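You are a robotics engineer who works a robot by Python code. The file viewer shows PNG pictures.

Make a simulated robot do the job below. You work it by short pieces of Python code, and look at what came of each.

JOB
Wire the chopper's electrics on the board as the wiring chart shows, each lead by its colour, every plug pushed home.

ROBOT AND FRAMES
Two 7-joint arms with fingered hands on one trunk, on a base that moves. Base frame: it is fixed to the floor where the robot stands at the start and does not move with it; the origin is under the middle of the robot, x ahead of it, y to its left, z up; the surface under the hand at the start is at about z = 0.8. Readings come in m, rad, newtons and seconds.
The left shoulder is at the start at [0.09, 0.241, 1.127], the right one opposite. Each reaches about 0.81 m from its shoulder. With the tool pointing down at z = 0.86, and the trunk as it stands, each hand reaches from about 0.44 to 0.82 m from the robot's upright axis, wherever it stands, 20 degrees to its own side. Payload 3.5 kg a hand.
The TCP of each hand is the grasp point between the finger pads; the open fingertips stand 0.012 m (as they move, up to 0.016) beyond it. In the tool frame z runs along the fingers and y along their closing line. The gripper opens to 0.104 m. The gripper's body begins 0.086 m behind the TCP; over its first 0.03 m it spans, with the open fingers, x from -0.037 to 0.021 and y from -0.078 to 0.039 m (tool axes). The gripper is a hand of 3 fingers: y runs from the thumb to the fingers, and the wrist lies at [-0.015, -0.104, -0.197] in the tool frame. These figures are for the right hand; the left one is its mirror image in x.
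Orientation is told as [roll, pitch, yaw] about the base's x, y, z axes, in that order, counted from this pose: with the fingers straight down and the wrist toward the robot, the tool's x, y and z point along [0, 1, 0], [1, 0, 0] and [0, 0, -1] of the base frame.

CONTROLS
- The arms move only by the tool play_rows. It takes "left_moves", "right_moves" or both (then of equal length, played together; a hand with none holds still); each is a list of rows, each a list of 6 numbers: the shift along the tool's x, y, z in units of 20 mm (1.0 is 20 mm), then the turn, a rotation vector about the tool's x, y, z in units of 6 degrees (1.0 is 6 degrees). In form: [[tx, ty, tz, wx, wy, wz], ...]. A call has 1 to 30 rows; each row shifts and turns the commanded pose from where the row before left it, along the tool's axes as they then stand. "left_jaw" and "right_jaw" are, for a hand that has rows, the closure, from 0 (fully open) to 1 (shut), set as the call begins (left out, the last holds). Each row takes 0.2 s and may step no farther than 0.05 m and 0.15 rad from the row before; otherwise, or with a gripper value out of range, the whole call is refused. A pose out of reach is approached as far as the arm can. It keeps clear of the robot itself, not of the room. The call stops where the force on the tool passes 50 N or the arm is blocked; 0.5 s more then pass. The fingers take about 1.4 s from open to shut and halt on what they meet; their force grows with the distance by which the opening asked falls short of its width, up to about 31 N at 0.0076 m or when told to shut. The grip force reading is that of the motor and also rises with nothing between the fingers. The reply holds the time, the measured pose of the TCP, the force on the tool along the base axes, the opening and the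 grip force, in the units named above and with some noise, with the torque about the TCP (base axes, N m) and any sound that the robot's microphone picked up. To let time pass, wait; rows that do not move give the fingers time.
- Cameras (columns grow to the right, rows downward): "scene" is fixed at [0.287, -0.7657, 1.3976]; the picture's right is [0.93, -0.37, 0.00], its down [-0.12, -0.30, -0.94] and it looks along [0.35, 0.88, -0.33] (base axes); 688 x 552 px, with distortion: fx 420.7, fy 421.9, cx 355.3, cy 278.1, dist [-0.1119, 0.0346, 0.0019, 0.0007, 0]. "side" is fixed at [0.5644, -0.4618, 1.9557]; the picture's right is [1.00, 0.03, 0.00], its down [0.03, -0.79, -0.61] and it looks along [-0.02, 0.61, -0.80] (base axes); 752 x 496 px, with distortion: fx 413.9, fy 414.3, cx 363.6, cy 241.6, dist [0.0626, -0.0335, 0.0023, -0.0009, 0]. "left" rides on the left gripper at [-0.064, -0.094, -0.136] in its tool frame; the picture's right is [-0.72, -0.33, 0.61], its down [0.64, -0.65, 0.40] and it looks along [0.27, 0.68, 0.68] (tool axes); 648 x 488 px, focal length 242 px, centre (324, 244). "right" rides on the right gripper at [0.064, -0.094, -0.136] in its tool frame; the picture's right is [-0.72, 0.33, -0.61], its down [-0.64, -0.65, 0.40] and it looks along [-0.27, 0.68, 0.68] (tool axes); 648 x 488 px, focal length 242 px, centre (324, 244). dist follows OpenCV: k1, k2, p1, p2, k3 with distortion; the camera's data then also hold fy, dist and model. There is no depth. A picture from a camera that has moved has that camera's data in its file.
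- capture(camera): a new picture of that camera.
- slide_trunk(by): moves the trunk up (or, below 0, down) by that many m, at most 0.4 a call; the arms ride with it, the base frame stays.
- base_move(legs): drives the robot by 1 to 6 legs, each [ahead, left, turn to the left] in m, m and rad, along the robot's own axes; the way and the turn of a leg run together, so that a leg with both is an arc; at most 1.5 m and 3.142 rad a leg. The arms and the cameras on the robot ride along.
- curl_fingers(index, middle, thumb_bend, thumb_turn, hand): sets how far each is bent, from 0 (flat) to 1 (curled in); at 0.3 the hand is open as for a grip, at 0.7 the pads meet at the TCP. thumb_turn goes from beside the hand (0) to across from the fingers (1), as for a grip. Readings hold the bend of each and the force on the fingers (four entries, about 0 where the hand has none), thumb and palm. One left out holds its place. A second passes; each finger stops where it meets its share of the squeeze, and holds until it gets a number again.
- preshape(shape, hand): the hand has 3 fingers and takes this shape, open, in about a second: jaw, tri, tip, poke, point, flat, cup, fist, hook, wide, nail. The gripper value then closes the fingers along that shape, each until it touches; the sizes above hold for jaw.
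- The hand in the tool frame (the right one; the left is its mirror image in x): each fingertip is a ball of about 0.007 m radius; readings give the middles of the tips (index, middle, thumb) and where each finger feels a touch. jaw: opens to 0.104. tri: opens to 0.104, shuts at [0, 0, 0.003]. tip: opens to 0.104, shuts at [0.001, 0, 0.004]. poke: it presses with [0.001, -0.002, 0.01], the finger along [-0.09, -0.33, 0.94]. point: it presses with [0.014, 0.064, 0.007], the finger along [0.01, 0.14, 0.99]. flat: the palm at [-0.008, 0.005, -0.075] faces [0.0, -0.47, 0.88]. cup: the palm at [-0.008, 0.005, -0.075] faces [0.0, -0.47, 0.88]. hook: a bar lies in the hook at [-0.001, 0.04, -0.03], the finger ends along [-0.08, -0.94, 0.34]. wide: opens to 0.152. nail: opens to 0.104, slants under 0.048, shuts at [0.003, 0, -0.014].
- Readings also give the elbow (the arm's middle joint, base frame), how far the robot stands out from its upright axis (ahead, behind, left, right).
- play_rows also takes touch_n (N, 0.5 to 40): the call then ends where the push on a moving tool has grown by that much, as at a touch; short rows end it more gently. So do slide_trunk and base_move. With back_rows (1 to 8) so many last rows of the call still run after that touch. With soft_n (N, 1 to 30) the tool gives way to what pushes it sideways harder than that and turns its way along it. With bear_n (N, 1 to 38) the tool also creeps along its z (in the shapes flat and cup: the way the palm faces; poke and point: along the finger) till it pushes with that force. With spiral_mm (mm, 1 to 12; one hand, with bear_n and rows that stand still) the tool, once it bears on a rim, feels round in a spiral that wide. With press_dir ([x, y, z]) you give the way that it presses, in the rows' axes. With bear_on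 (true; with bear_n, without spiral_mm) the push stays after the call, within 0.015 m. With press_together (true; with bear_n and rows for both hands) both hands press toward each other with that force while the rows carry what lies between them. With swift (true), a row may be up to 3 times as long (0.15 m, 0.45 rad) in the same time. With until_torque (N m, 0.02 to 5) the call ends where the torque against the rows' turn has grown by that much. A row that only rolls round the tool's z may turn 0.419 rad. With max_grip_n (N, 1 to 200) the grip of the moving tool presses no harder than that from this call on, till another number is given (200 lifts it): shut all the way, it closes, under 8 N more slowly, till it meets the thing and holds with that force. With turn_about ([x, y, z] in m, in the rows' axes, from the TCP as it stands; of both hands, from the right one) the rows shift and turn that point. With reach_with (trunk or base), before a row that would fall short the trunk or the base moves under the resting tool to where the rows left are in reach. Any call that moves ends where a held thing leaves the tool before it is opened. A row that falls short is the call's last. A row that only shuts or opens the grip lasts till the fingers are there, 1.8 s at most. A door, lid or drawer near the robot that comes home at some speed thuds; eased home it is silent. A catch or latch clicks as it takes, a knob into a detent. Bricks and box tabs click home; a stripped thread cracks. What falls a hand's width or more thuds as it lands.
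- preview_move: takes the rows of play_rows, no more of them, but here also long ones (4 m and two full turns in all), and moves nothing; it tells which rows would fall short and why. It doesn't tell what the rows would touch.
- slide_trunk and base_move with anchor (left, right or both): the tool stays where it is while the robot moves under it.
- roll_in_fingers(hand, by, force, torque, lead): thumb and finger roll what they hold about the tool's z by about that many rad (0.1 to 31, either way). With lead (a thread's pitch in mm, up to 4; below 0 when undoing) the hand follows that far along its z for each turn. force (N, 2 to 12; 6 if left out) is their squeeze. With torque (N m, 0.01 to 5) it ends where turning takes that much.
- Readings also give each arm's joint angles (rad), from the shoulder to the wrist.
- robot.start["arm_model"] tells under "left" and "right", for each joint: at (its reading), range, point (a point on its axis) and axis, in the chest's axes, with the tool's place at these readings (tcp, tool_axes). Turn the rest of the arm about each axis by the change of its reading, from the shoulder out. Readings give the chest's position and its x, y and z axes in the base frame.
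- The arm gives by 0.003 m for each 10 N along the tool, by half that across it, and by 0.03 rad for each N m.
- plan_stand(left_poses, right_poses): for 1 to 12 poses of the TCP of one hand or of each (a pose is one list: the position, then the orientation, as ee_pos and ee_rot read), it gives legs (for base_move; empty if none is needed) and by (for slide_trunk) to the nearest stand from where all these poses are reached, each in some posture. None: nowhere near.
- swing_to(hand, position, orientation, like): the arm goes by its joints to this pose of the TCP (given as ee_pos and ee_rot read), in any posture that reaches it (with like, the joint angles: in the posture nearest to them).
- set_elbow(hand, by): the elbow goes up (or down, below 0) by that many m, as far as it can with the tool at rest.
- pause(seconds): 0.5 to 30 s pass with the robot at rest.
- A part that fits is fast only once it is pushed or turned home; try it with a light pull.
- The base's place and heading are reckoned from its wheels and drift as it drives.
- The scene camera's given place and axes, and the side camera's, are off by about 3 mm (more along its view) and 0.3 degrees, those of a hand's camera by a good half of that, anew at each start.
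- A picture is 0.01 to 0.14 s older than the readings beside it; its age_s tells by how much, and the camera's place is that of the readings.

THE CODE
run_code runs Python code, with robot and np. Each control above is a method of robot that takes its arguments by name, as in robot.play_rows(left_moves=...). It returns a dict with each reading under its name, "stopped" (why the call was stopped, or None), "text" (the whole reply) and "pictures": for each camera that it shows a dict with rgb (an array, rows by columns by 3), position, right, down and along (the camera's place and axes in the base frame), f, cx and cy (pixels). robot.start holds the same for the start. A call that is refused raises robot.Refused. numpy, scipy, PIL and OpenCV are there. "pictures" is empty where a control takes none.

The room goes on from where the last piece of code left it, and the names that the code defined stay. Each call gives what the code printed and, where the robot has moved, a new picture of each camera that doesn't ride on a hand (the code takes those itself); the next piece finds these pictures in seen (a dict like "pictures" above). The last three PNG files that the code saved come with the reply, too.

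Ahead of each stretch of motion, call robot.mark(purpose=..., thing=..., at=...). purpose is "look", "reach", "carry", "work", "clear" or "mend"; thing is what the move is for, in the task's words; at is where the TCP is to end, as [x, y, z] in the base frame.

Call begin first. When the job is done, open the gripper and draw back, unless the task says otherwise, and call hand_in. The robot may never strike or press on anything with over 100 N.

Request:
begin()

```text
The code runs in /workdir/runs/start0.
time: 0.0
left_ee_pos: [0.3291, 0.3416, 1.2798]
left_ee_rot: [0.0, 0.0, 0.0]
left_ft_force: [0.7, 0.3, 0.6]
left_wrist_torque: [0.0, -0.01, 0.0]
left_gripper_width: 0.1037
left_finger_force: 0.1
left_shape: jaw
left_bend: [0.3, 0.3, 0.3, 0.97]
left_finger forces: [0.0, 0.1, 0.0, 0.0, 0.0, 0.0]
left_fingertips: [[-0.0062, 0.0577, 0.0033], [0.0112, 0.0589, 0.004], [-0.0001, -0.0595, 0.0016]]
left_joint angles: [0.583, 2.164, 0.564, 1.862, 2.189, -1.618, 0.553]
left_elbow: [0.0456, 0.48, 1.3051]
right_ee_pos: [0.4078, 0.0358, 1.276]
right_ee_rot: [0.0, 0.002, 0.0]
right_ft_force: [-0.2, 0.4, -0.3]
right_wrist_torque: [0.03, 0.0, 0.02]
right_gripper_width: 0.1038
right_finger_force: 0.2
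right_shape: jaw
right_bend: [0.3, 0.3, 0.3, 0.97]
right_finger forces: [0.0, 0.1, 0.1, 0.0, 0.0, 0.0]
right_fingertips: [[0.0065, 0.0584, 0.0033], [-0.0107, 0.0594, 0.0044], [-0.0004, -0.059, 0.0011]]
right_joint angles: [2.527, 0.045, -1.216, 1.386, -1.518, 1.944, -1.77]
right_elbow: [0.3024, -0.2295, 1.3409]
trunk travel left (down, up): [-0.225, 0.529]
robot x, y, heading: [0.0003, 0.0, -0.002]
stands out: [0.484, 0.24, 0.559, 0.303]
chest position: [0.0705, -0.0001, 1.1323]
chest axes: [[0.9807, 0.0, -0.1953], [0.0, 1.0, 0.0], [0.1953, 0.0, 0.9807]]
at 0 s; pictures: scene, side
```

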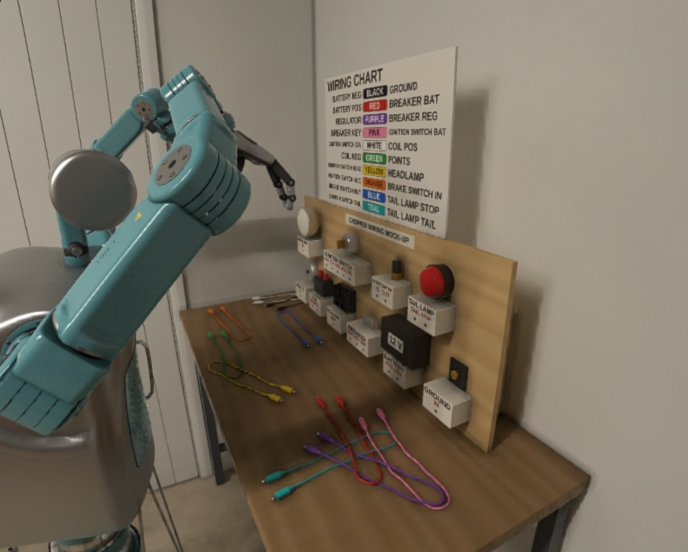

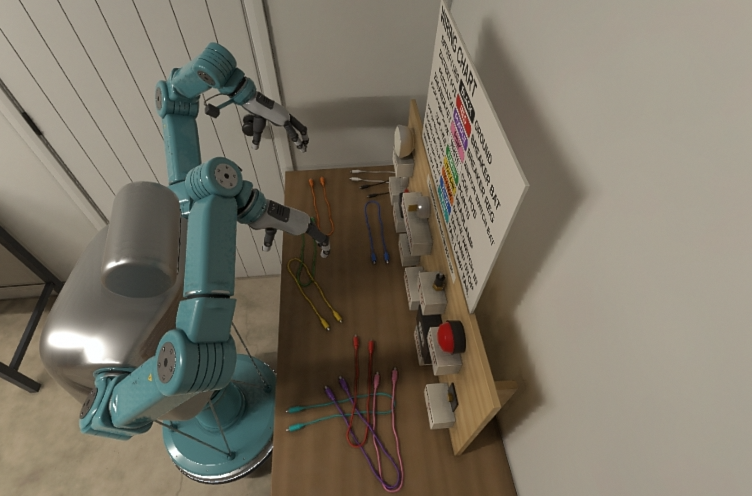

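```python
import numpy as np, cv2, json
from PIL import Image
print(robot.start.keys())
for k,v in robot.start.items():
    if k not in ('pictures','text'): print(k, v)
P={}
for c in ['scene','side','left','right']:
    r=robot.capture(camera=c)
    print(r.keys())
    P[c]=r['pictures'][c]
    print({k:v for k,v in P[c].items() if k!='rgb'})
def save(img,name,s=1):
    im=Image.fromarray(np.asarray(img).astype(np.uint8))
    if s!=1: im=im.resize((int(im.width*s),int(im.height*s)),Image.LANCZOS)
    im.save(name)
save(P['left']['rgb'],'l.png',2);save(P['right']['rgb'],'r.png',2)
save(P['scene']['rgb'][30:460,270:540],'s.png',3.5)
```

```text
dict_keys(['stopped', 'text', 'time', 'left_ee_pos', 'left_ee_rot', 'left_ft_force', 'left_wrist_torque', 'left_gripper_width', 'left_finger_force', 'left_shape', 'left_bend', 'left_finger forces', 'left_fingertips', 'left_joint angles', 'left_elbow', 'right_ee_pos', 'right_ee_rot', 'right_ft_force', 'right_wrist_torque', 'right_gripper_width', 'right_finger_force', 'right_shape', 'right_bend', 'right_finger forces', 'right_fingertips', 'right_joint angles', 'right_elbow', 'trunk travel left (down, up)', 'robot x, y, heading', 'stands out', 'chest position', 'chest axes', 'pictures', 'arm_model'])
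stopped None
time 0.0
left_ee_pos [0.3291, 0.3416, 1.2798]
left_ee_rot [0.0, 0.0, 0.0]
left_ft_force [0.7, 0.3, 0.6]
left_wrist_torque [0.0, -0.01, 0.0]
left_gripper_width 0.1037
left_finger_force 0.1
left_shape jaw
left_bend [0.3, 0.3, 0.3, 0.97]
left_finger forces [0.0, 0.1, 0.0, 0.0, 0.0, 0.0]
left_fingertips [[-0.0062, 0.0577, 0.0033], [0.0112, 0.0589, 0.004], [-0.0001, -0.0595, 0.0016]]
left_joint angles [0.583, 2.164, 0.564, 1.862, 2.189, -1.618, 0.553]
left_elbow [0.0456, 0.48, 1.3051]
right_ee_pos [0.4078, 0.0358, 1.276]
right_ee_rot [0.0, 0.002, 0.0]
right_ft_force [-0.2, 0.4, -0.3]
right_wrist_torque [0.03, 0.0, 0.02]
right_gripper_width 0.1038
right_finger_force 0.2
right_shape jaw
right_bend [0.3, 0.3, 0.3, 0.97]
right_finger forces [0.0, 0.1, 0.1, 0.0, 0.0, 0.0]
right_fingertips [[0.0065, 0.0584, 0.0033], [-0.0107, 0.0594, 0.0044], [-0.0004, -0.059, 0.0011]]
right_joint angles [2.527, 0.045, -1.216, 1.386, -1.518, 1.944, -1.77]
right_elbow [0.3024, -0.2295, 1.3409]
trunk travel left (down, up) [-0.225, 0.529]
robot x, y, heading [0.0003, 0.0, -0.002]
stands out [0.484, 0.24, 0.559, 0.303]
chest position [0.0705, -0.0001, 1.1323]
chest axes [[0.9807, 0.0, -0.1953], [0.0, 1.0, 0.0], [0.1953, 0.0, 0.9807]]
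arm_model {'left': {'at': [0.58311, 2.16334, 0.56392, 1.86227, 2.18777, -1.61862, 0.55309], 'range': [[-1.15192, 2.96706], [-0.40143, 2.56563], [-2.56563, 2.56563], [0.03491, 2.51327], [-2.86234, 2.86234], [-2.00713, 2.00713], [-3.00197, 3.00197]], 'point': [[0.02, 0.1735, 0.0], [0.02, 0.2405, 0.0], [-0.0078, 0.3156, 0.0422], [-0.0595, 0.4821, 0.1646], [-0.0169, 0.4558, 0.2437], [0.0835, 0.3565, 0.3698], [0.1245, 0.3565, 0.3332]], 'axis': [[0.0, -1.0, 0.0], [0.8348, 0.0, 0.5506], [0.3075, -0.8295, -0.4663], [0.8322, 0.4721, -0.2909], [-0.5303, 0.5243, -0.6662], [-0.3495, -0.8511, -0.3917], [-0.7462, 0.0, 0.6657]], 'slides': [False, False, False, False, False, False, False], 'tcp': [0.2245, 0.3414, 0.1968], 'tool_axes': [[-0.0003, 1.0, -0.0003], [0.9807, 0.0004, 0.1953], [0.1953, -0.0003, -0.9807]]}, 'right': {'at': [2.52759, 0.04573, -1.21632, 1.38632, -1.51791, 1.9443, -1.77064], 'range': [[-1.15192, 2.96706], [-0.40143, 2.56563], [-2.56563, 2.56563], [0.03491, 2.51327], [-2.86234, 2.86234], [-2.00713, 2.00713], [-3.00197, 3.00197]], 'point': [[0.02, -0.1735, 0.0], [0.02, -0.2405, 0.0], [0.0721, -0.2447, 0.0739], [0.1862, -0.2274, 0.253], [0.1905, -0.1523, 0.3088], [0.1623, 0.0204, 0.3809], [0.2033, 0.0204, 0.3442]], 'axis': [[0.0, -1.0, 0.0], [0.8173, 0.0, -0.5762], [0.5756, -0.0457, 0.8165], [-0.7756, -0.3468, 0.5274], [-0.149, 0.9125, 0.3809], [-0.6535, 0.1982, -0.7305], [0.7453, 0.0002, -0.6667]], 'slides': [False, False, False, False, False, False, False], 'tcp': [0.303, 0.0356, 0.2076], 'tool_axes': [[-0.0003, 1.0, -0.0001], [0.981, 0.0003, 0.194], [0.194, 0.0, -0.981]]}}
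dict_keys(['stopped', 'text', 'taken', 'pictures'])
{'position': array([ 0.287 , -0.7657,  1.3976]), 'right': array([ 0.9277, -0.3734,  0.    ]), 'down': array([-0.1222, -0.3036, -0.9449]), 'along': array([ 0.3528,  0.8766, -0.3273]), 'f': 420.7, 'cx': 355.3, 'cy': 278.1, 'fy': 421.9, 'dist': array([-0.1119,  0.0346,  0.0019,  0.0007,  0.    ]), 'model': 'radial', 'age_s': 0.116}
dict_keys(['stopped', 'text', 'taken', 'pictures'])
{'position': array([ 0.5644, -0.4618,  1.9557]), 'right': array([0.9995, 0.0322, 0.    ]), 'down': array([ 0.0256, -0.7949, -0.6062]), 'along': array([-0.0195,  0.6059, -0.7953]), 'f': 413.9, 'cx': 363.6, 'cy': 241.6, 'fy': 414.3, 'dist': array([ 0.0626, -0.0335,  0.0023, -0.0009,  0.    ]), 'model': 'radial', 'age_s': 0.11}
dict_keys(['stopped', 'text', 'taken', 'pictures'])
{'position': array([0.2348, 0.2773, 1.4167]), 'right': array([-0.3244, -0.7194, -0.6141]), 'down': array([-0.6536,  0.6398, -0.4043]), 'along': array([ 0.6838,  0.2702, -0.6778]), 'f': 241.7, 'cx': 324.0, 'cy': 244.0, 'age_s': 0.109}
dict_keys(['stopped', 'text', 'taken', 'pictures'])
{'position': array([0.3136, 0.0979, 1.4105]), 'right': array([ 0.3281, -0.7194,  0.6122]), 'down': array([-0.6541, -0.6407, -0.4023]), 'along': array([ 0.6817, -0.2684, -0.6807]), 'f': 241.7, 'cx': 324.0, 'cy': 244.0, 'age_s': 0.115}
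at 0 s; pictures: l.png, r.png, s.png
```

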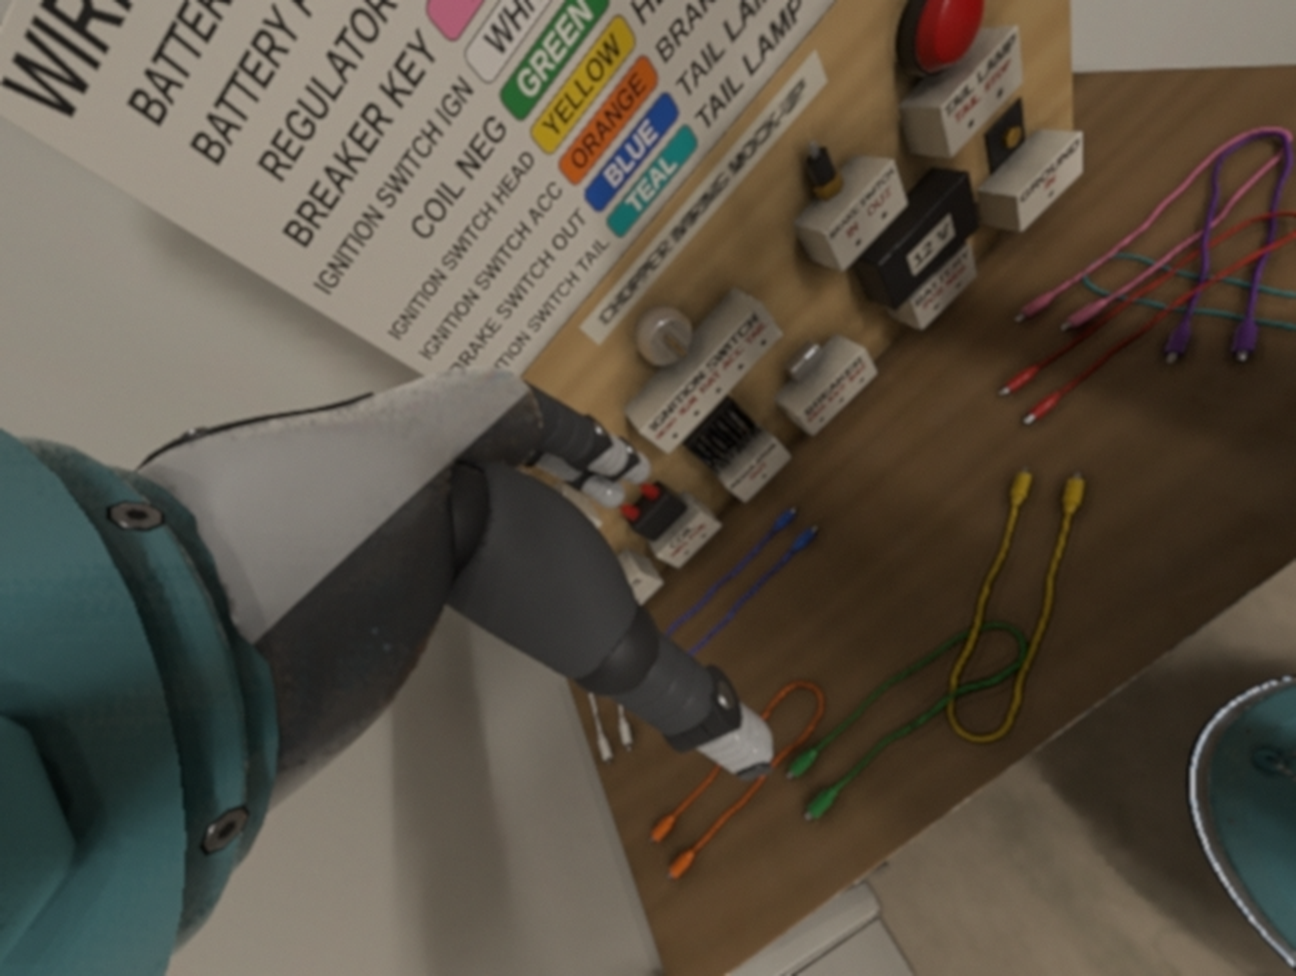

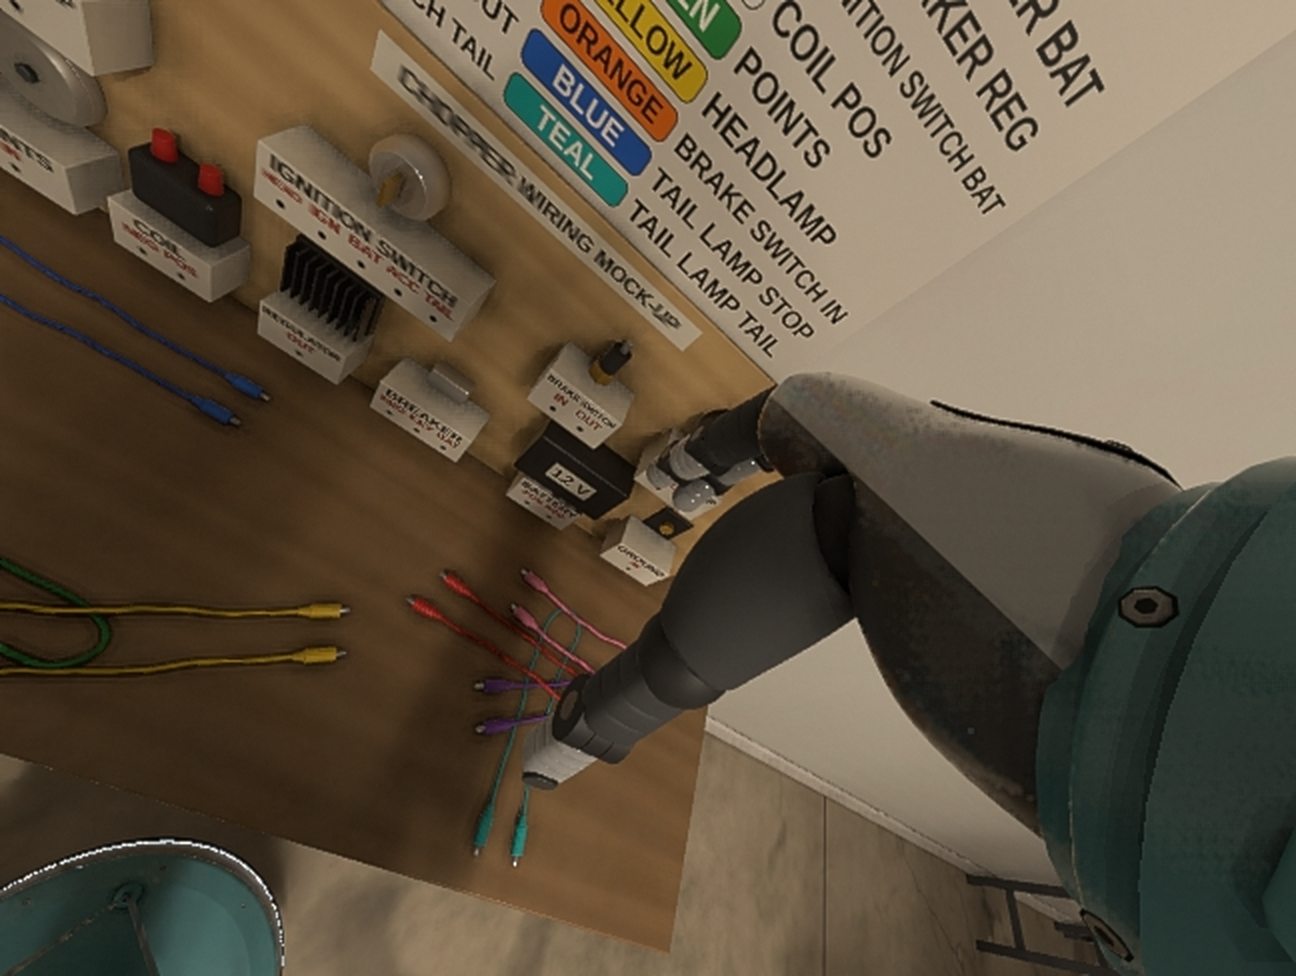

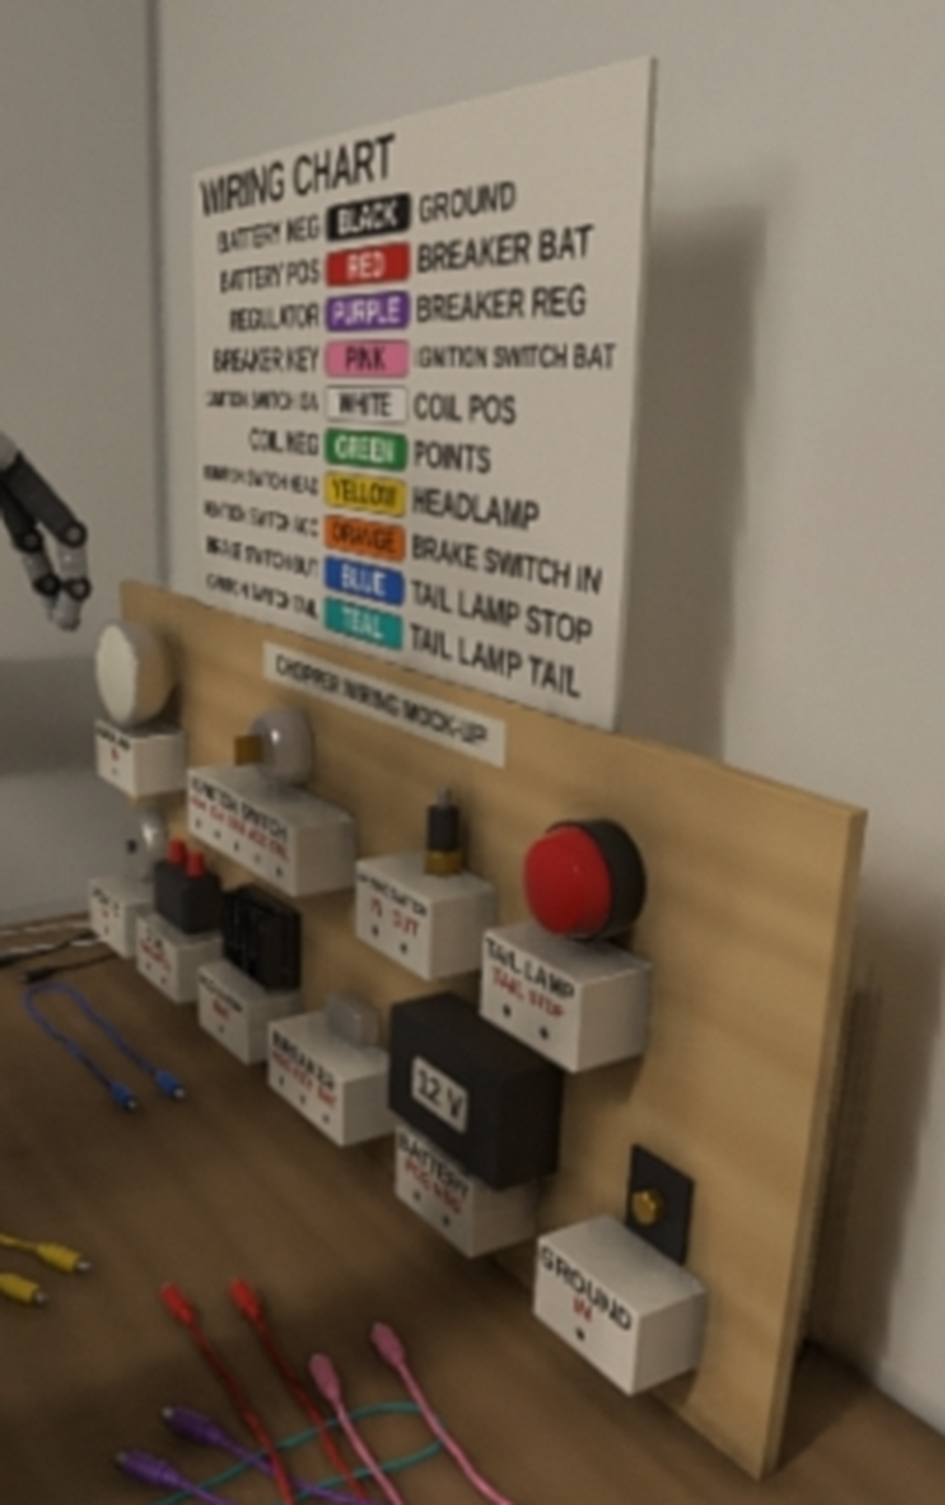

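```python
def avgcap(c,n=6):
    ims=[];
    for i in range(n):
        p=robot.capture(camera=c)['pictures'][c]; ims.append(p['rgb'].astype(np.float32))
    p=dict(p); p['rgb']=np.mean(ims,0); return p
P0={c:avgcap(c,8) for c in ['scene','side','left','right']}
def crop(p,x0,y0,x1,y1,s,name,grid=10,gain=1.0,pts=None,gamma=1.0):
    img=p['rgb'] if isinstance(p,dict) else p
    x0=max(0,int(x0));y0=max(0,int(y0));x1=min(img.shape[1],int(x1));y1=min(img.shape[0],int(y1))
    a=np.clip(255*(np.clip(img[y0:y1,x0:x1].astype(np.float32)*gain,0,255)/255)**gamma,0,255).astype(np.uint8)
    a=cv2.resize(a,None,fx=s,fy=s,interpolation=cv2.INTER_CUBIC)
    a=np.ascontiguousarray(a)
    if grid:
        for x in range((x0//grid+1)*grid,x1,grid):
            X=int((x-x0+0.5)*s); cv2.line(a,(X,0),(X,8),(0,255,255),1); cv2.putText(a,str(x),(X-12,20),cv2.FONT_HERSHEY_SIMPLEX,0.38,(0,255,255),1)
        for y in range((y0//grid+1)*grid,y1,grid):
            Y=int((y-y0+0.5)*s); cv2.line(a,(0,Y),(8,Y),(0,255,255),1); cv2.putText(a,str(y),(10,Y+4),cv2.FONT_HERSHEY_SIMPLEX,0.38,(0,255,255),1)
    if pts is not None:
        for q in pts:
            cv2.drawMarker(a,(int((q[0]-x0+0.5)*s),int((q[1]-y0+0.5)*s)),(0,255,0) if len(q)<3 else q[2],cv2.MARKER_CROSS,9,1)
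    Image.fromarray(a).save(name)
crop(P0['scene'],280,190,480,440,5,'a.png')
crop(P0['right'],0,0,250,240,5,'b.png')
crop(P0['left'],290,40,550,310,5,'c.png')
```

```text
at 0 s; pictures: a.png, b.png, c.png
```

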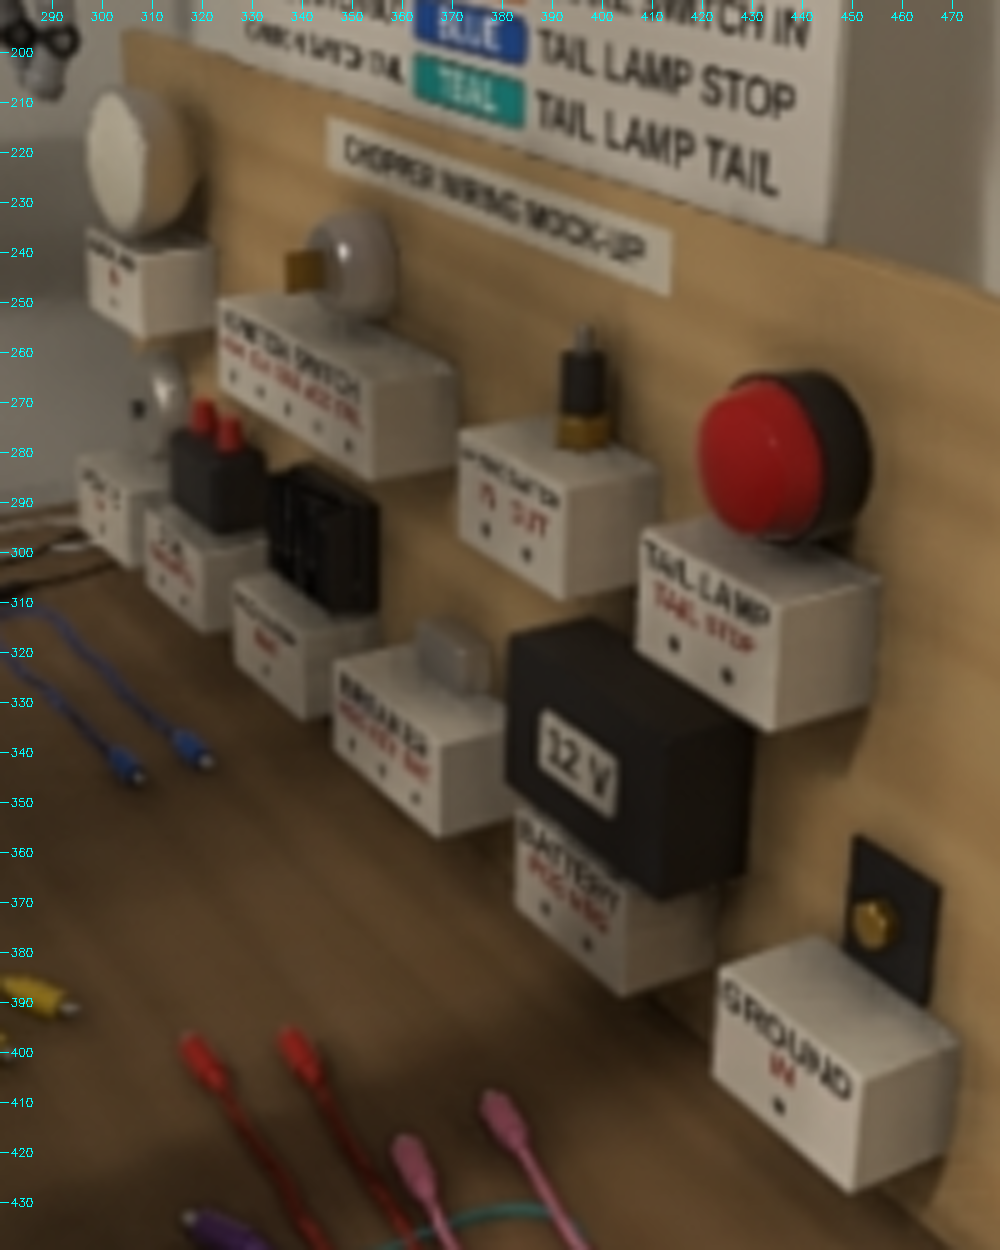

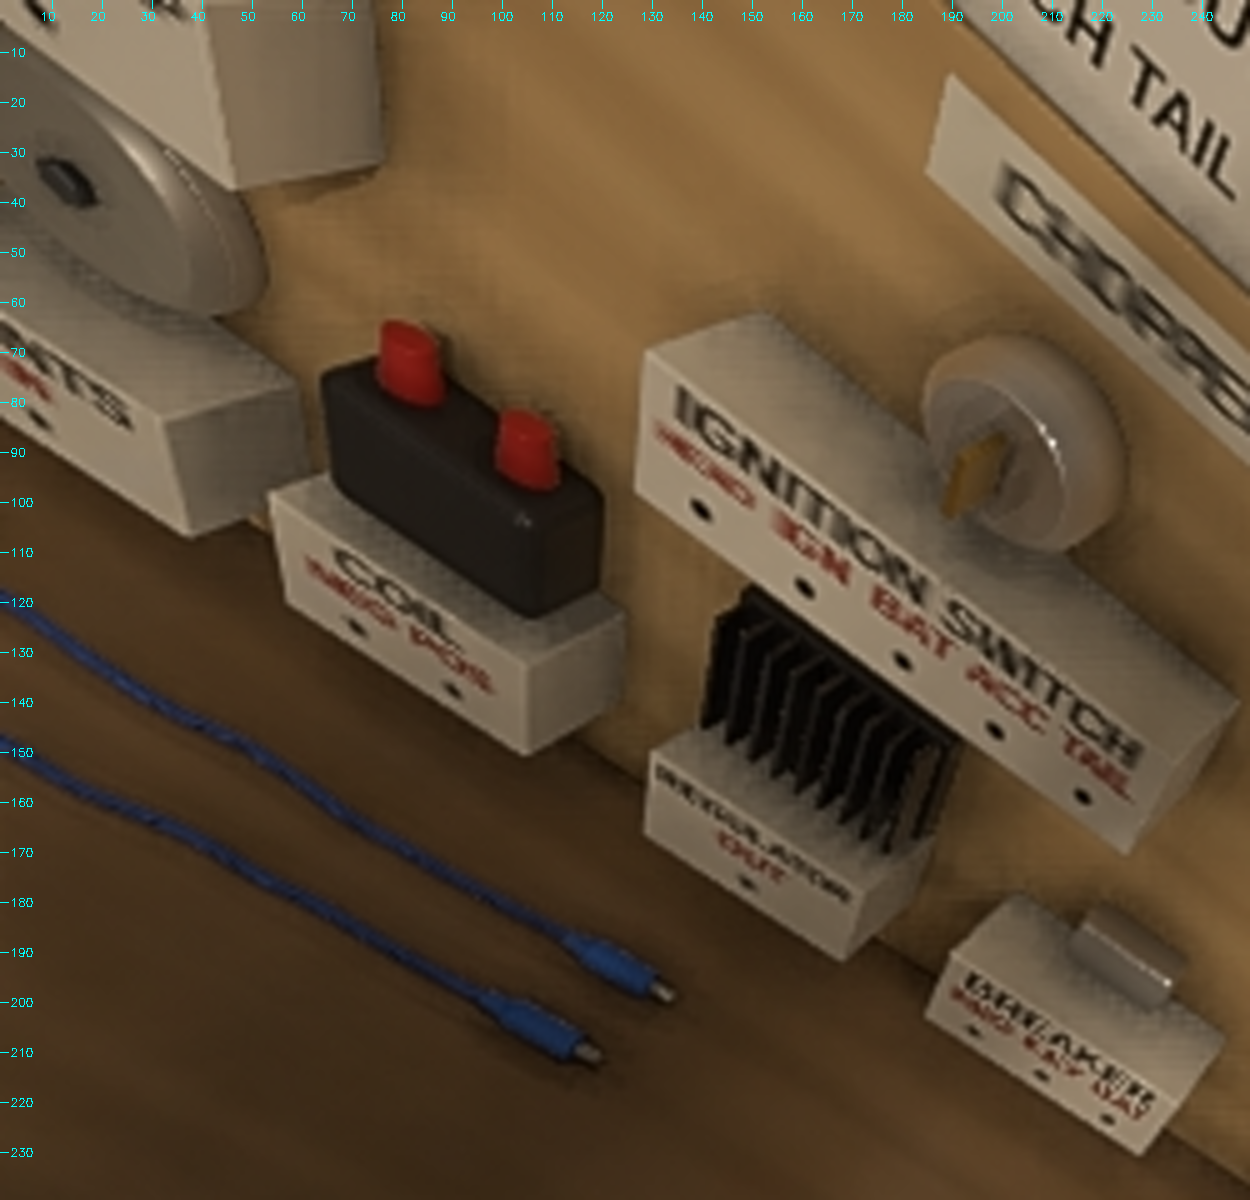

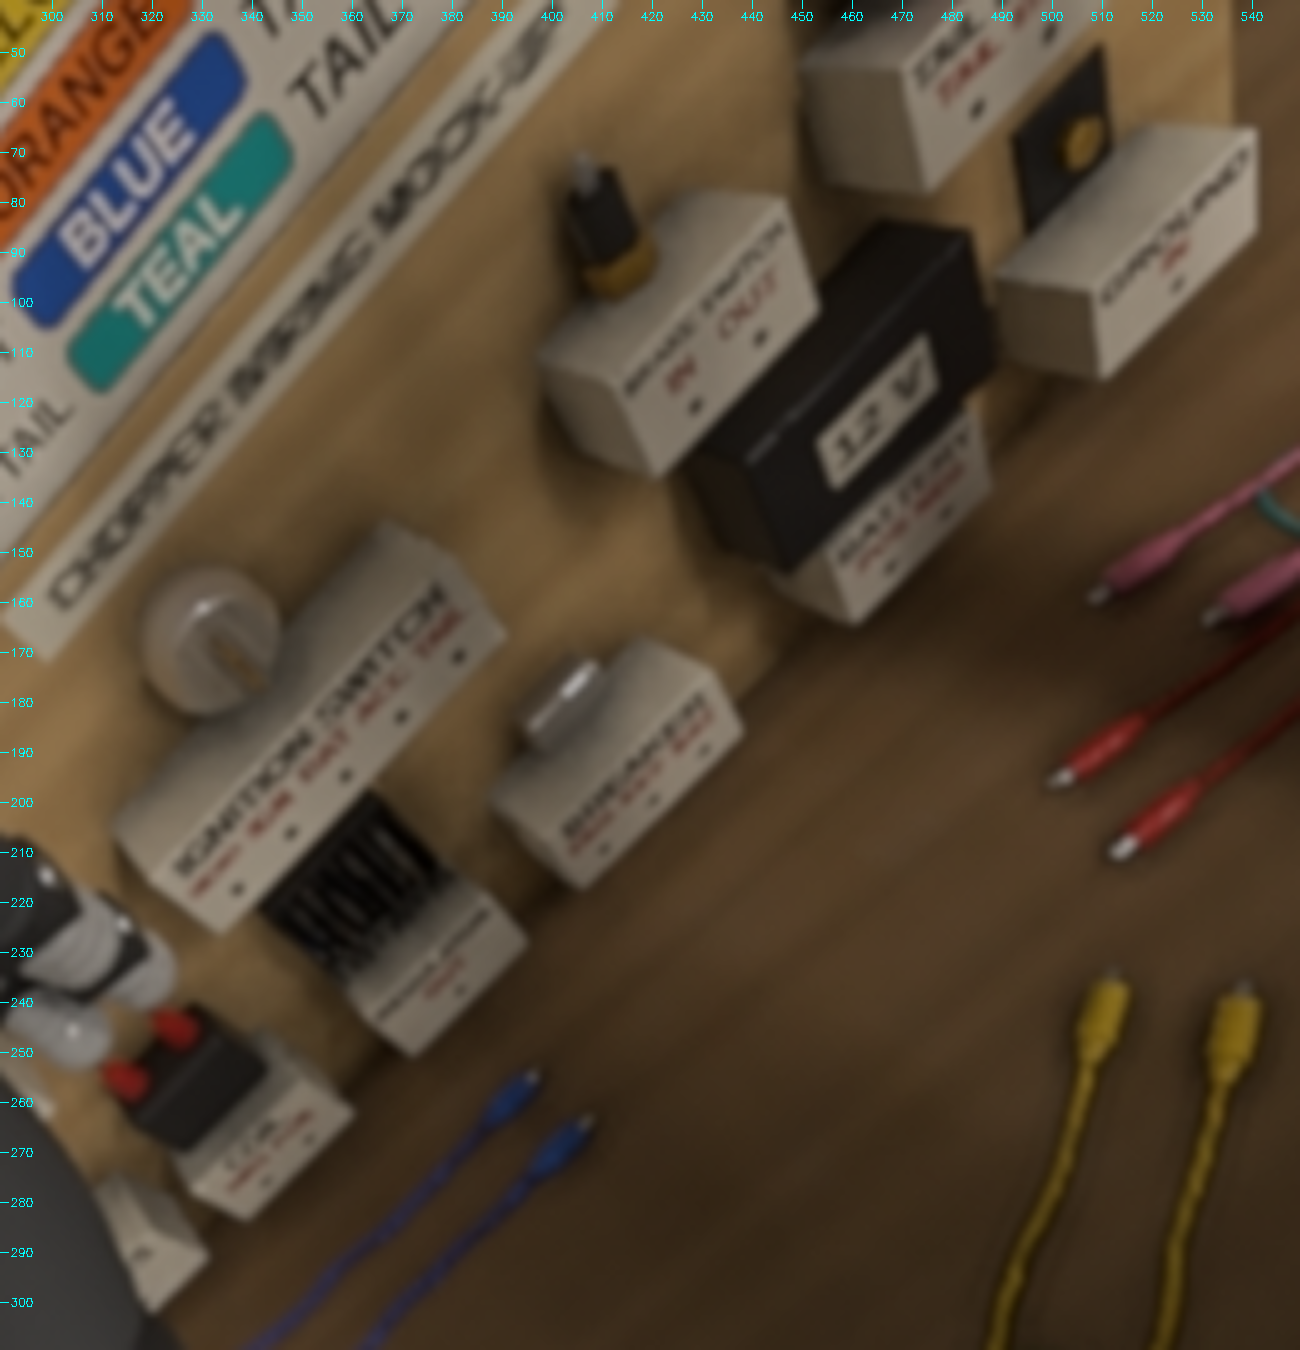

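```python
crop(P0['side'],270,150,480,340,6,'a.png',gain=1.3)
crop(P0['side'],270,320,480,496,6,'b.png',gain=1.3)
crop(P0['right'],170,160,370,440,5,'c.png',gain=1.3)
```

```text
at 0 s; pictures: a.png, b.png, c.png
```

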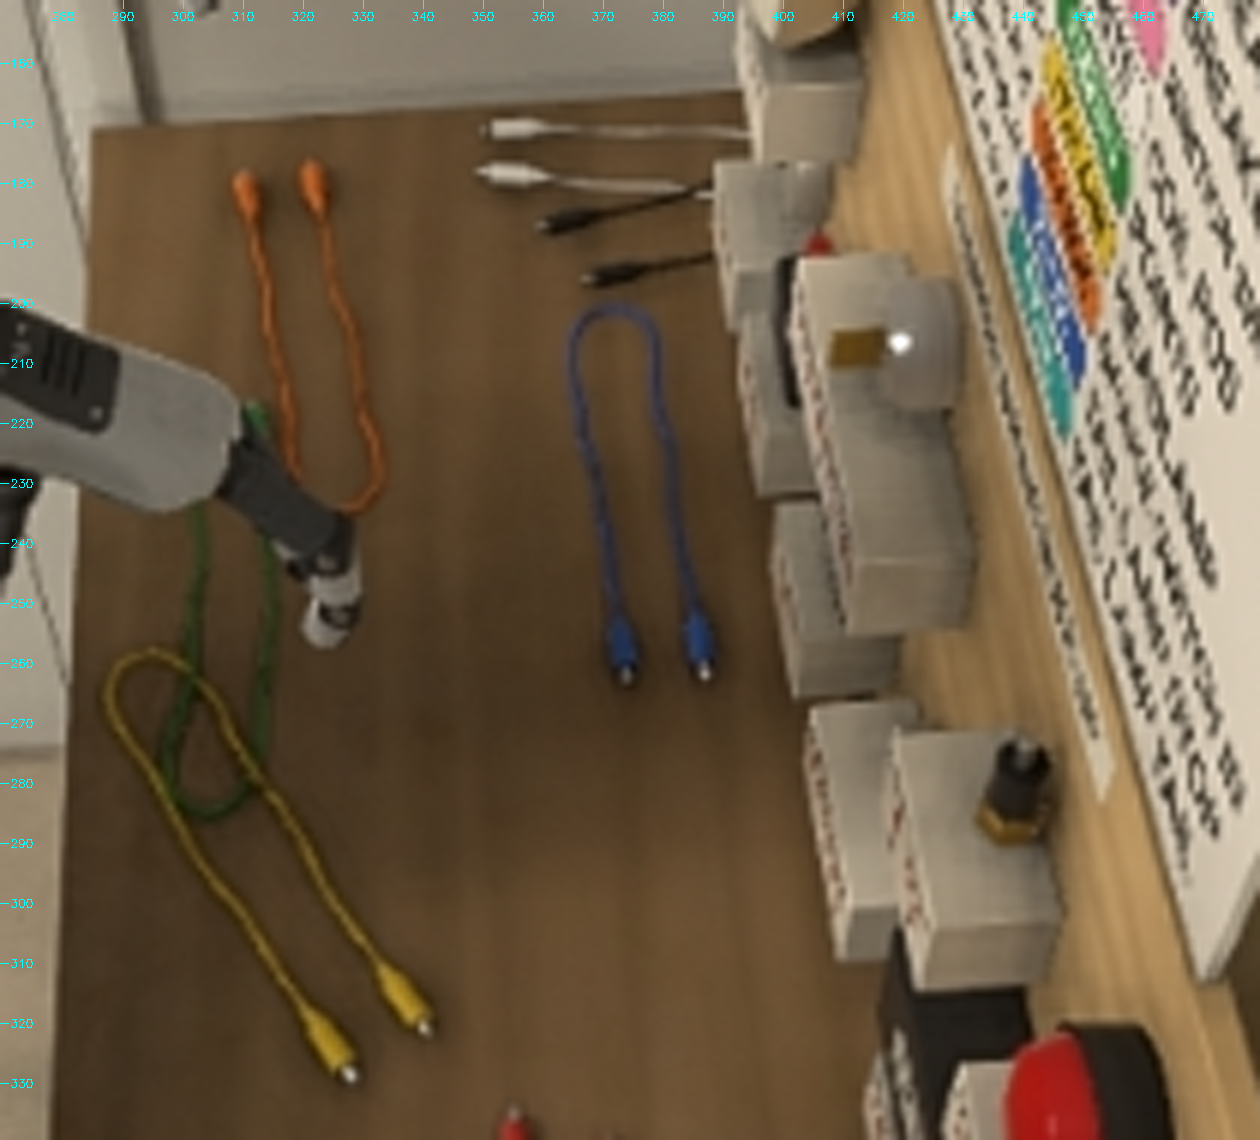

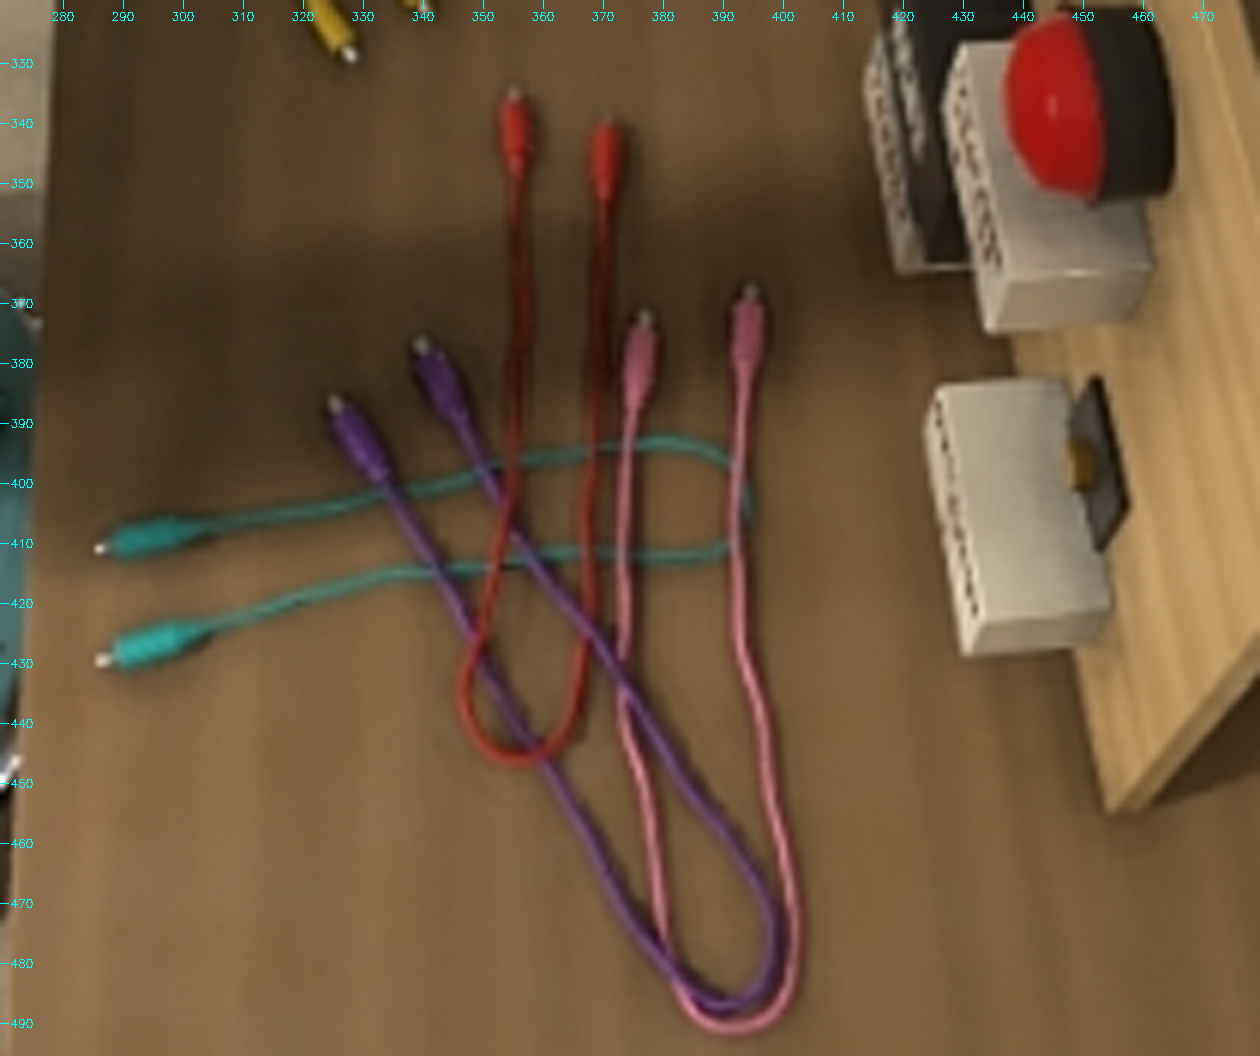

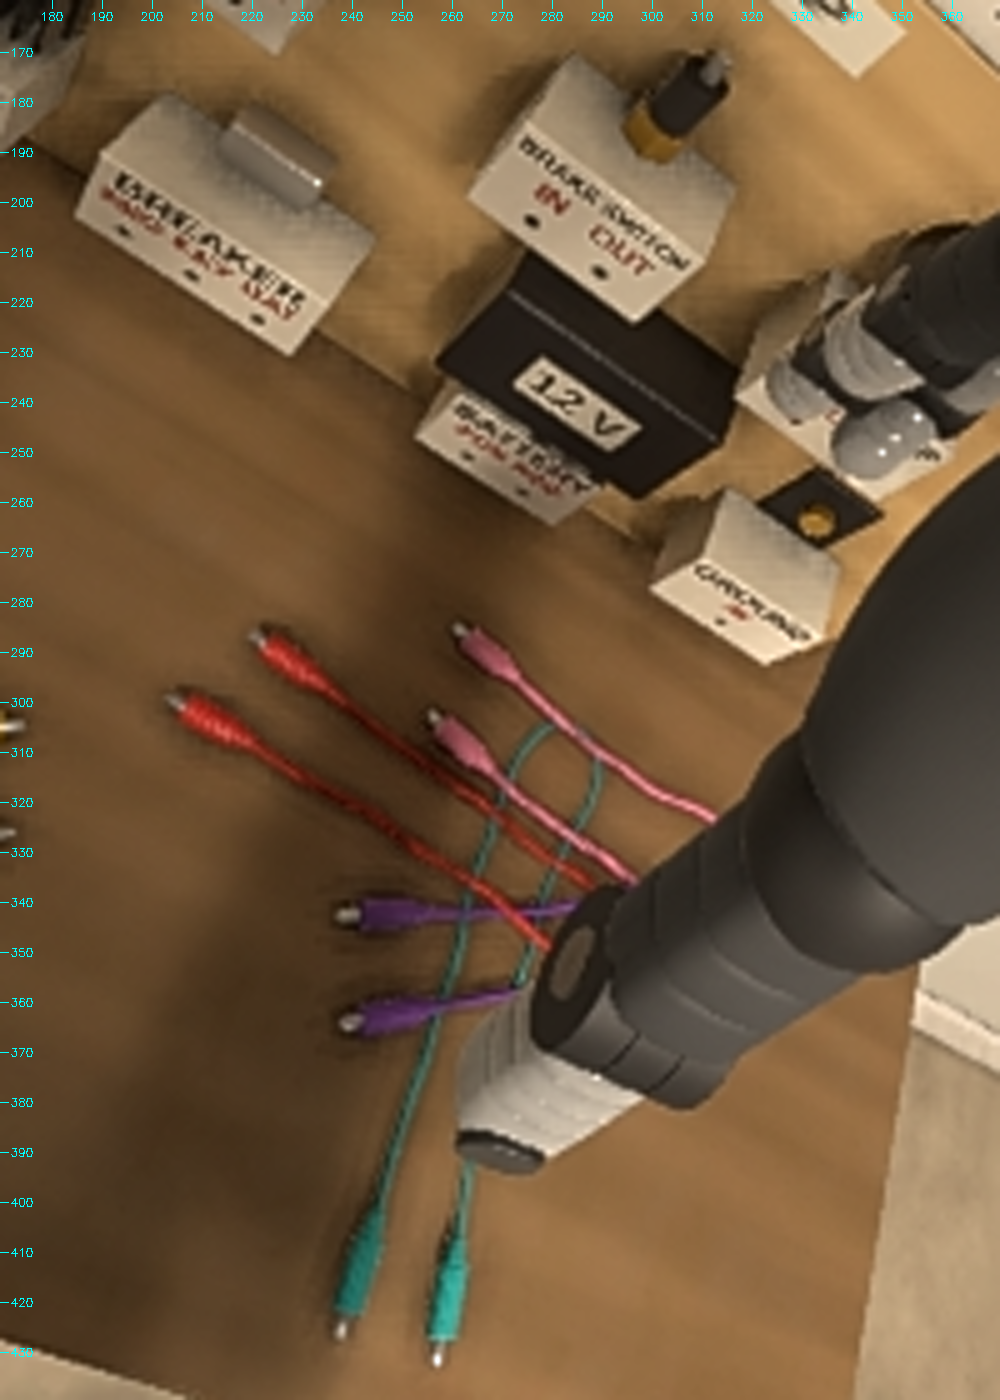

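```python
from scipy.optimize import least_squares
from scipy.spatial.transform import Rotation as Rot
def camR(p): 
    R=np.array([p['right'],p['down'],p['along']],float); U,_,V=np.linalg.svd(R); return U@V   # rows = cam axes
def proj(p,X,d=None):
    X=np.atleast_2d(np.asarray(X,float)); R=camR(p); t=np.array(p['position'],float)
    if d is None: d=p.get('d')
    Y=(X-t)@R.T
    if d is not None: Y=(Y-d[:3])@Rot.from_rotvec(d[3:]).as_matrix()
    x=Y[:,0]/Y[:,2]; y=Y[:,1]/Y[:,2]
    if p.get('dist') is not None:
        k1,k2,p1,p2,k3=p['dist']; r2=x*x+y*y; k=1+k1*r2+k2*r2*r2+k3*r2**3
        x,y=x*k+2*p1*x*y+p2*(r2+2*x*x), y*k+p1*(r2+2*y*y)+2*p2*x*y
    return np.stack([p['f']*x+p['cx'],p.get('fy',p['f'])*y+p['cy']],1)
def ray(p,uv,d=None):
    if d is None: d=p.get('d')
    K=np.array([[p['f'],0,p['cx']],[0,p.get('fy',p['f']),p['cy']],[0,0,1.]])
    xy=cv2.undistortPoints(np.array(uv,float).reshape(-1,1,2),K,np.array(p['dist']) if p.get('dist') is not None else None).reshape(2)
    v=np.array([xy[0],xy[1],1.]); R=camR(p); t=np.array(p['position'],float)
    if d is not None:
        v=Rot.from_rotvec(d[3:]).as_matrix()@v; t=t+R.T@d[:3]
    v=R.T@v; return t,v/np.linalg.norm(v)
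def tri(obs):
    A=np.zeros((3,3));b=np.zeros(3)
    for p,uv in obs:
        t,v=ray(p,uv); M=np.eye(3)-np.outer(v,v); A+=M;b+=M@t
    return np.linalg.solve(A,b)
def onz(p,uv,z):
    t,v=ray(p,uv); return t+v*(z-t[2])/v[2]
def darkc(p,uv,r=2):
    g=p['rgb'].astype(float).mean(2); u,v=uv
    for it in range(3):
        x0,y0=int(round(u)),int(round(v)); w=g[y0-r:y0+r+1,x0-r:x0+r+1]
        bg=np.percentile(w,70); m=np.clip(bg-w-0.25*(bg-w.min()),0,None)
        yy,xx=np.mgrid[y0-r:y0+r+1,x0-r:x0+r+1]
        u,v=(m*xx).sum()/m.sum(),(m*yy).sum()/m.sum()
    return np.array([u,v])
def cv(x0,y0,s,d): return {k:np.array([x0+v[0]/s-.5,y0+v[1]/s-.5]) for k,v in d.items()}
O={}
O['scene']=cv(280,190,5,dict(headlamp=(114,302),i_head=(234,376),i_ign=(260,393),i_bat=(288,409),i_acc=(318,427),i_tail=(349,445),b_in=(486,529),b_out=(526,554),t_tail=(674,644),t_stop=(728,676),points=(102,530),c_neg=(162,581),c_pos=(184,601),reg=(266,669),k_reg=(352,744),k_key=(382,770),k_bat=(415,798),bat_pos=(545,908),bat_neg=(587,944),ground=(779,1106)))
O['right']=cv(0,0,5,dict(points=(40,421),c_neg=(357,627),c_pos=(454,690),i_head=(702,511),i_ign=(805,587),i_bat=(904,661),i_acc=(995,731),i_tail=(1083,797),reg=(748,882),k_reg=(973,1030),k_key=(1042,1075),k_bat=(1108,1119)))
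O['right'].update(cv(170,160,5,dict(b_in=(532,220),b_out=(600,272),bat_pos=(468,456),bat_neg=(522,492),ground=(720,622))))
O['left']=cv(290,40,5,dict(i_head=(238,888),i_ign=(291,832),i_bat=(346,775),i_acc=(402,716),i_tail=(459,656),b_in=(696,406),b_out=(760,339),t_tail=(977,108),t_stop=(1049,35),ground=(1177,285),bat_pos=(890,568),bat_neg=(946,514),k_reg=(604,848),k_key=(654,800),k_bat=(705,750),reg=(461,990),c_neg=(265,1182),c_pos=(309,1139)))
for c in O:
    for k in O[c]:
        n=darkc(P0[c],O[c][k],2)
        if np.linalg.norm(n-O[c][k])<0.7: O[c][k]=n
        else: print('kept',c,k,n-O[c][k])
for k in O['scene']:
    obs=[(P0[c],O[c][k]) for c in O if k in O[c]]
    if len(obs)>1:
        X=tri(obs); print(k,X.round(4),[ (proj(p,X)[0]-uv).round(1) for p,uv in obs])
```

```text
kept scene points [-3.87374638  1.72853803]
kept scene c_neg [-2.70995263  3.08309302]
kept scene c_pos [-2.97684241  3.14801288]
kept scene reg [-2.04197976  3.07082031]
kept scene k_key [-2.85390089  2.62942814]
kept scene k_bat [-2.48597786  3.05867159]
kept right bat_pos [-0.57095078  0.74116299]
kept left bat_pos [3.69161799 2.92250567]
kept left k_key [2.98106887 2.89913436]
kept left k_bat [2.89173181 2.91133965]
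kept left reg [3.19658472 3.39825947]
kept left c_neg [3.00113681 2.5836828 ]
i_head [0.6538 0.3702 1.0313] [array([ 1. , -1.6]), array([0.9, 0.8]), array([1.2, 1.9])]
i_ign [0.6585 0.3343 1.0313] [array([ 0.8, -1.3]), array([0.9, 0.5]), array([1.1, 1.8])]
i_bat [0.6624 0.2985 1.0313] [array([ 0.8, -1.4]), array([0.7, 0.5]), array([1. , 1.7])]
i_acc [0.6674 0.2627 1.0309] [array([ 0.8, -1.3]), array([0.7, 0.5]), array([0.9, 1.7])]
i_tail [0.6714 0.2269 1.0308] [array([ 0.8, -1.3]), array([0.6, 0.4]), array([1. , 1.7])]
b_in [0.6876 0.0873 1.031 ] [array([ 0.8, -1.3]), array([0.4, 0.3]), array([0.7, 1.5])]
b_out [0.6919 0.0513 1.0309] [array([ 0.8, -1.2]), array([0.3, 0.3]), array([0.7, 1.5])]
t_tail [ 0.7056 -0.0631  1.0306] [array([ 0.7, -1. ]), array([0.8, 1. ])]
t_stop [ 0.7099 -0.099   1.0306] [array([ 0.7, -1. ]), array([0.8, 1. ])]
points [0.6273 0.6046 0.8492] [array([ 0.6, -0.4]), array([-1.3,  0.7])]
c_neg [0.641  0.4929 0.8543] [array([ 1.1, -1.2]), array([0.9, 0.2]), array([1.2, 1.7])]
c_pos [0.6452 0.4564 0.854 ] [array([ 1.1, -1.3]), array([1.1, 0.5]), array([1.1, 1.8])]
reg [0.6589 0.3339 0.8554] [array([ 0.9, -1.1]), array([0.8, 0.2]), array([1. , 1.6])]
k_reg [0.6728 0.2258 0.854 ] [array([ 1. , -1.2]), array([ 0.9, -0.1]), array([1.2, 1.8])]
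k_key [0.6767 0.1898 0.8546] [array([ 1.1, -1.3]), array([0.4, 0.5]), array([0.7, 1.4])]
k_bat [0.6805 0.1534 0.8544] [array([ 1. , -1.2]), array([0.5, 0.2]), array([0.9, 1.4])]
bat_pos [0.6963 0.0278 0.8537] [array([ 0.8, -1. ]), array([0.4, 0.1]), array([0.7, 1.2])]
bat_neg [ 0.6997 -0.0084  0.8533] [array([ 0.7, -0.9]), array([0.4, 0.2]), array([0.4, 1.1])]
ground [ 0.7169 -0.1505  0.8534] [array([ 0.8, -0.9]), array([ 0.3, -0. ]), array([0.7, 1.1])]
at 0 s; pictures: none, as the robot has not moved
```

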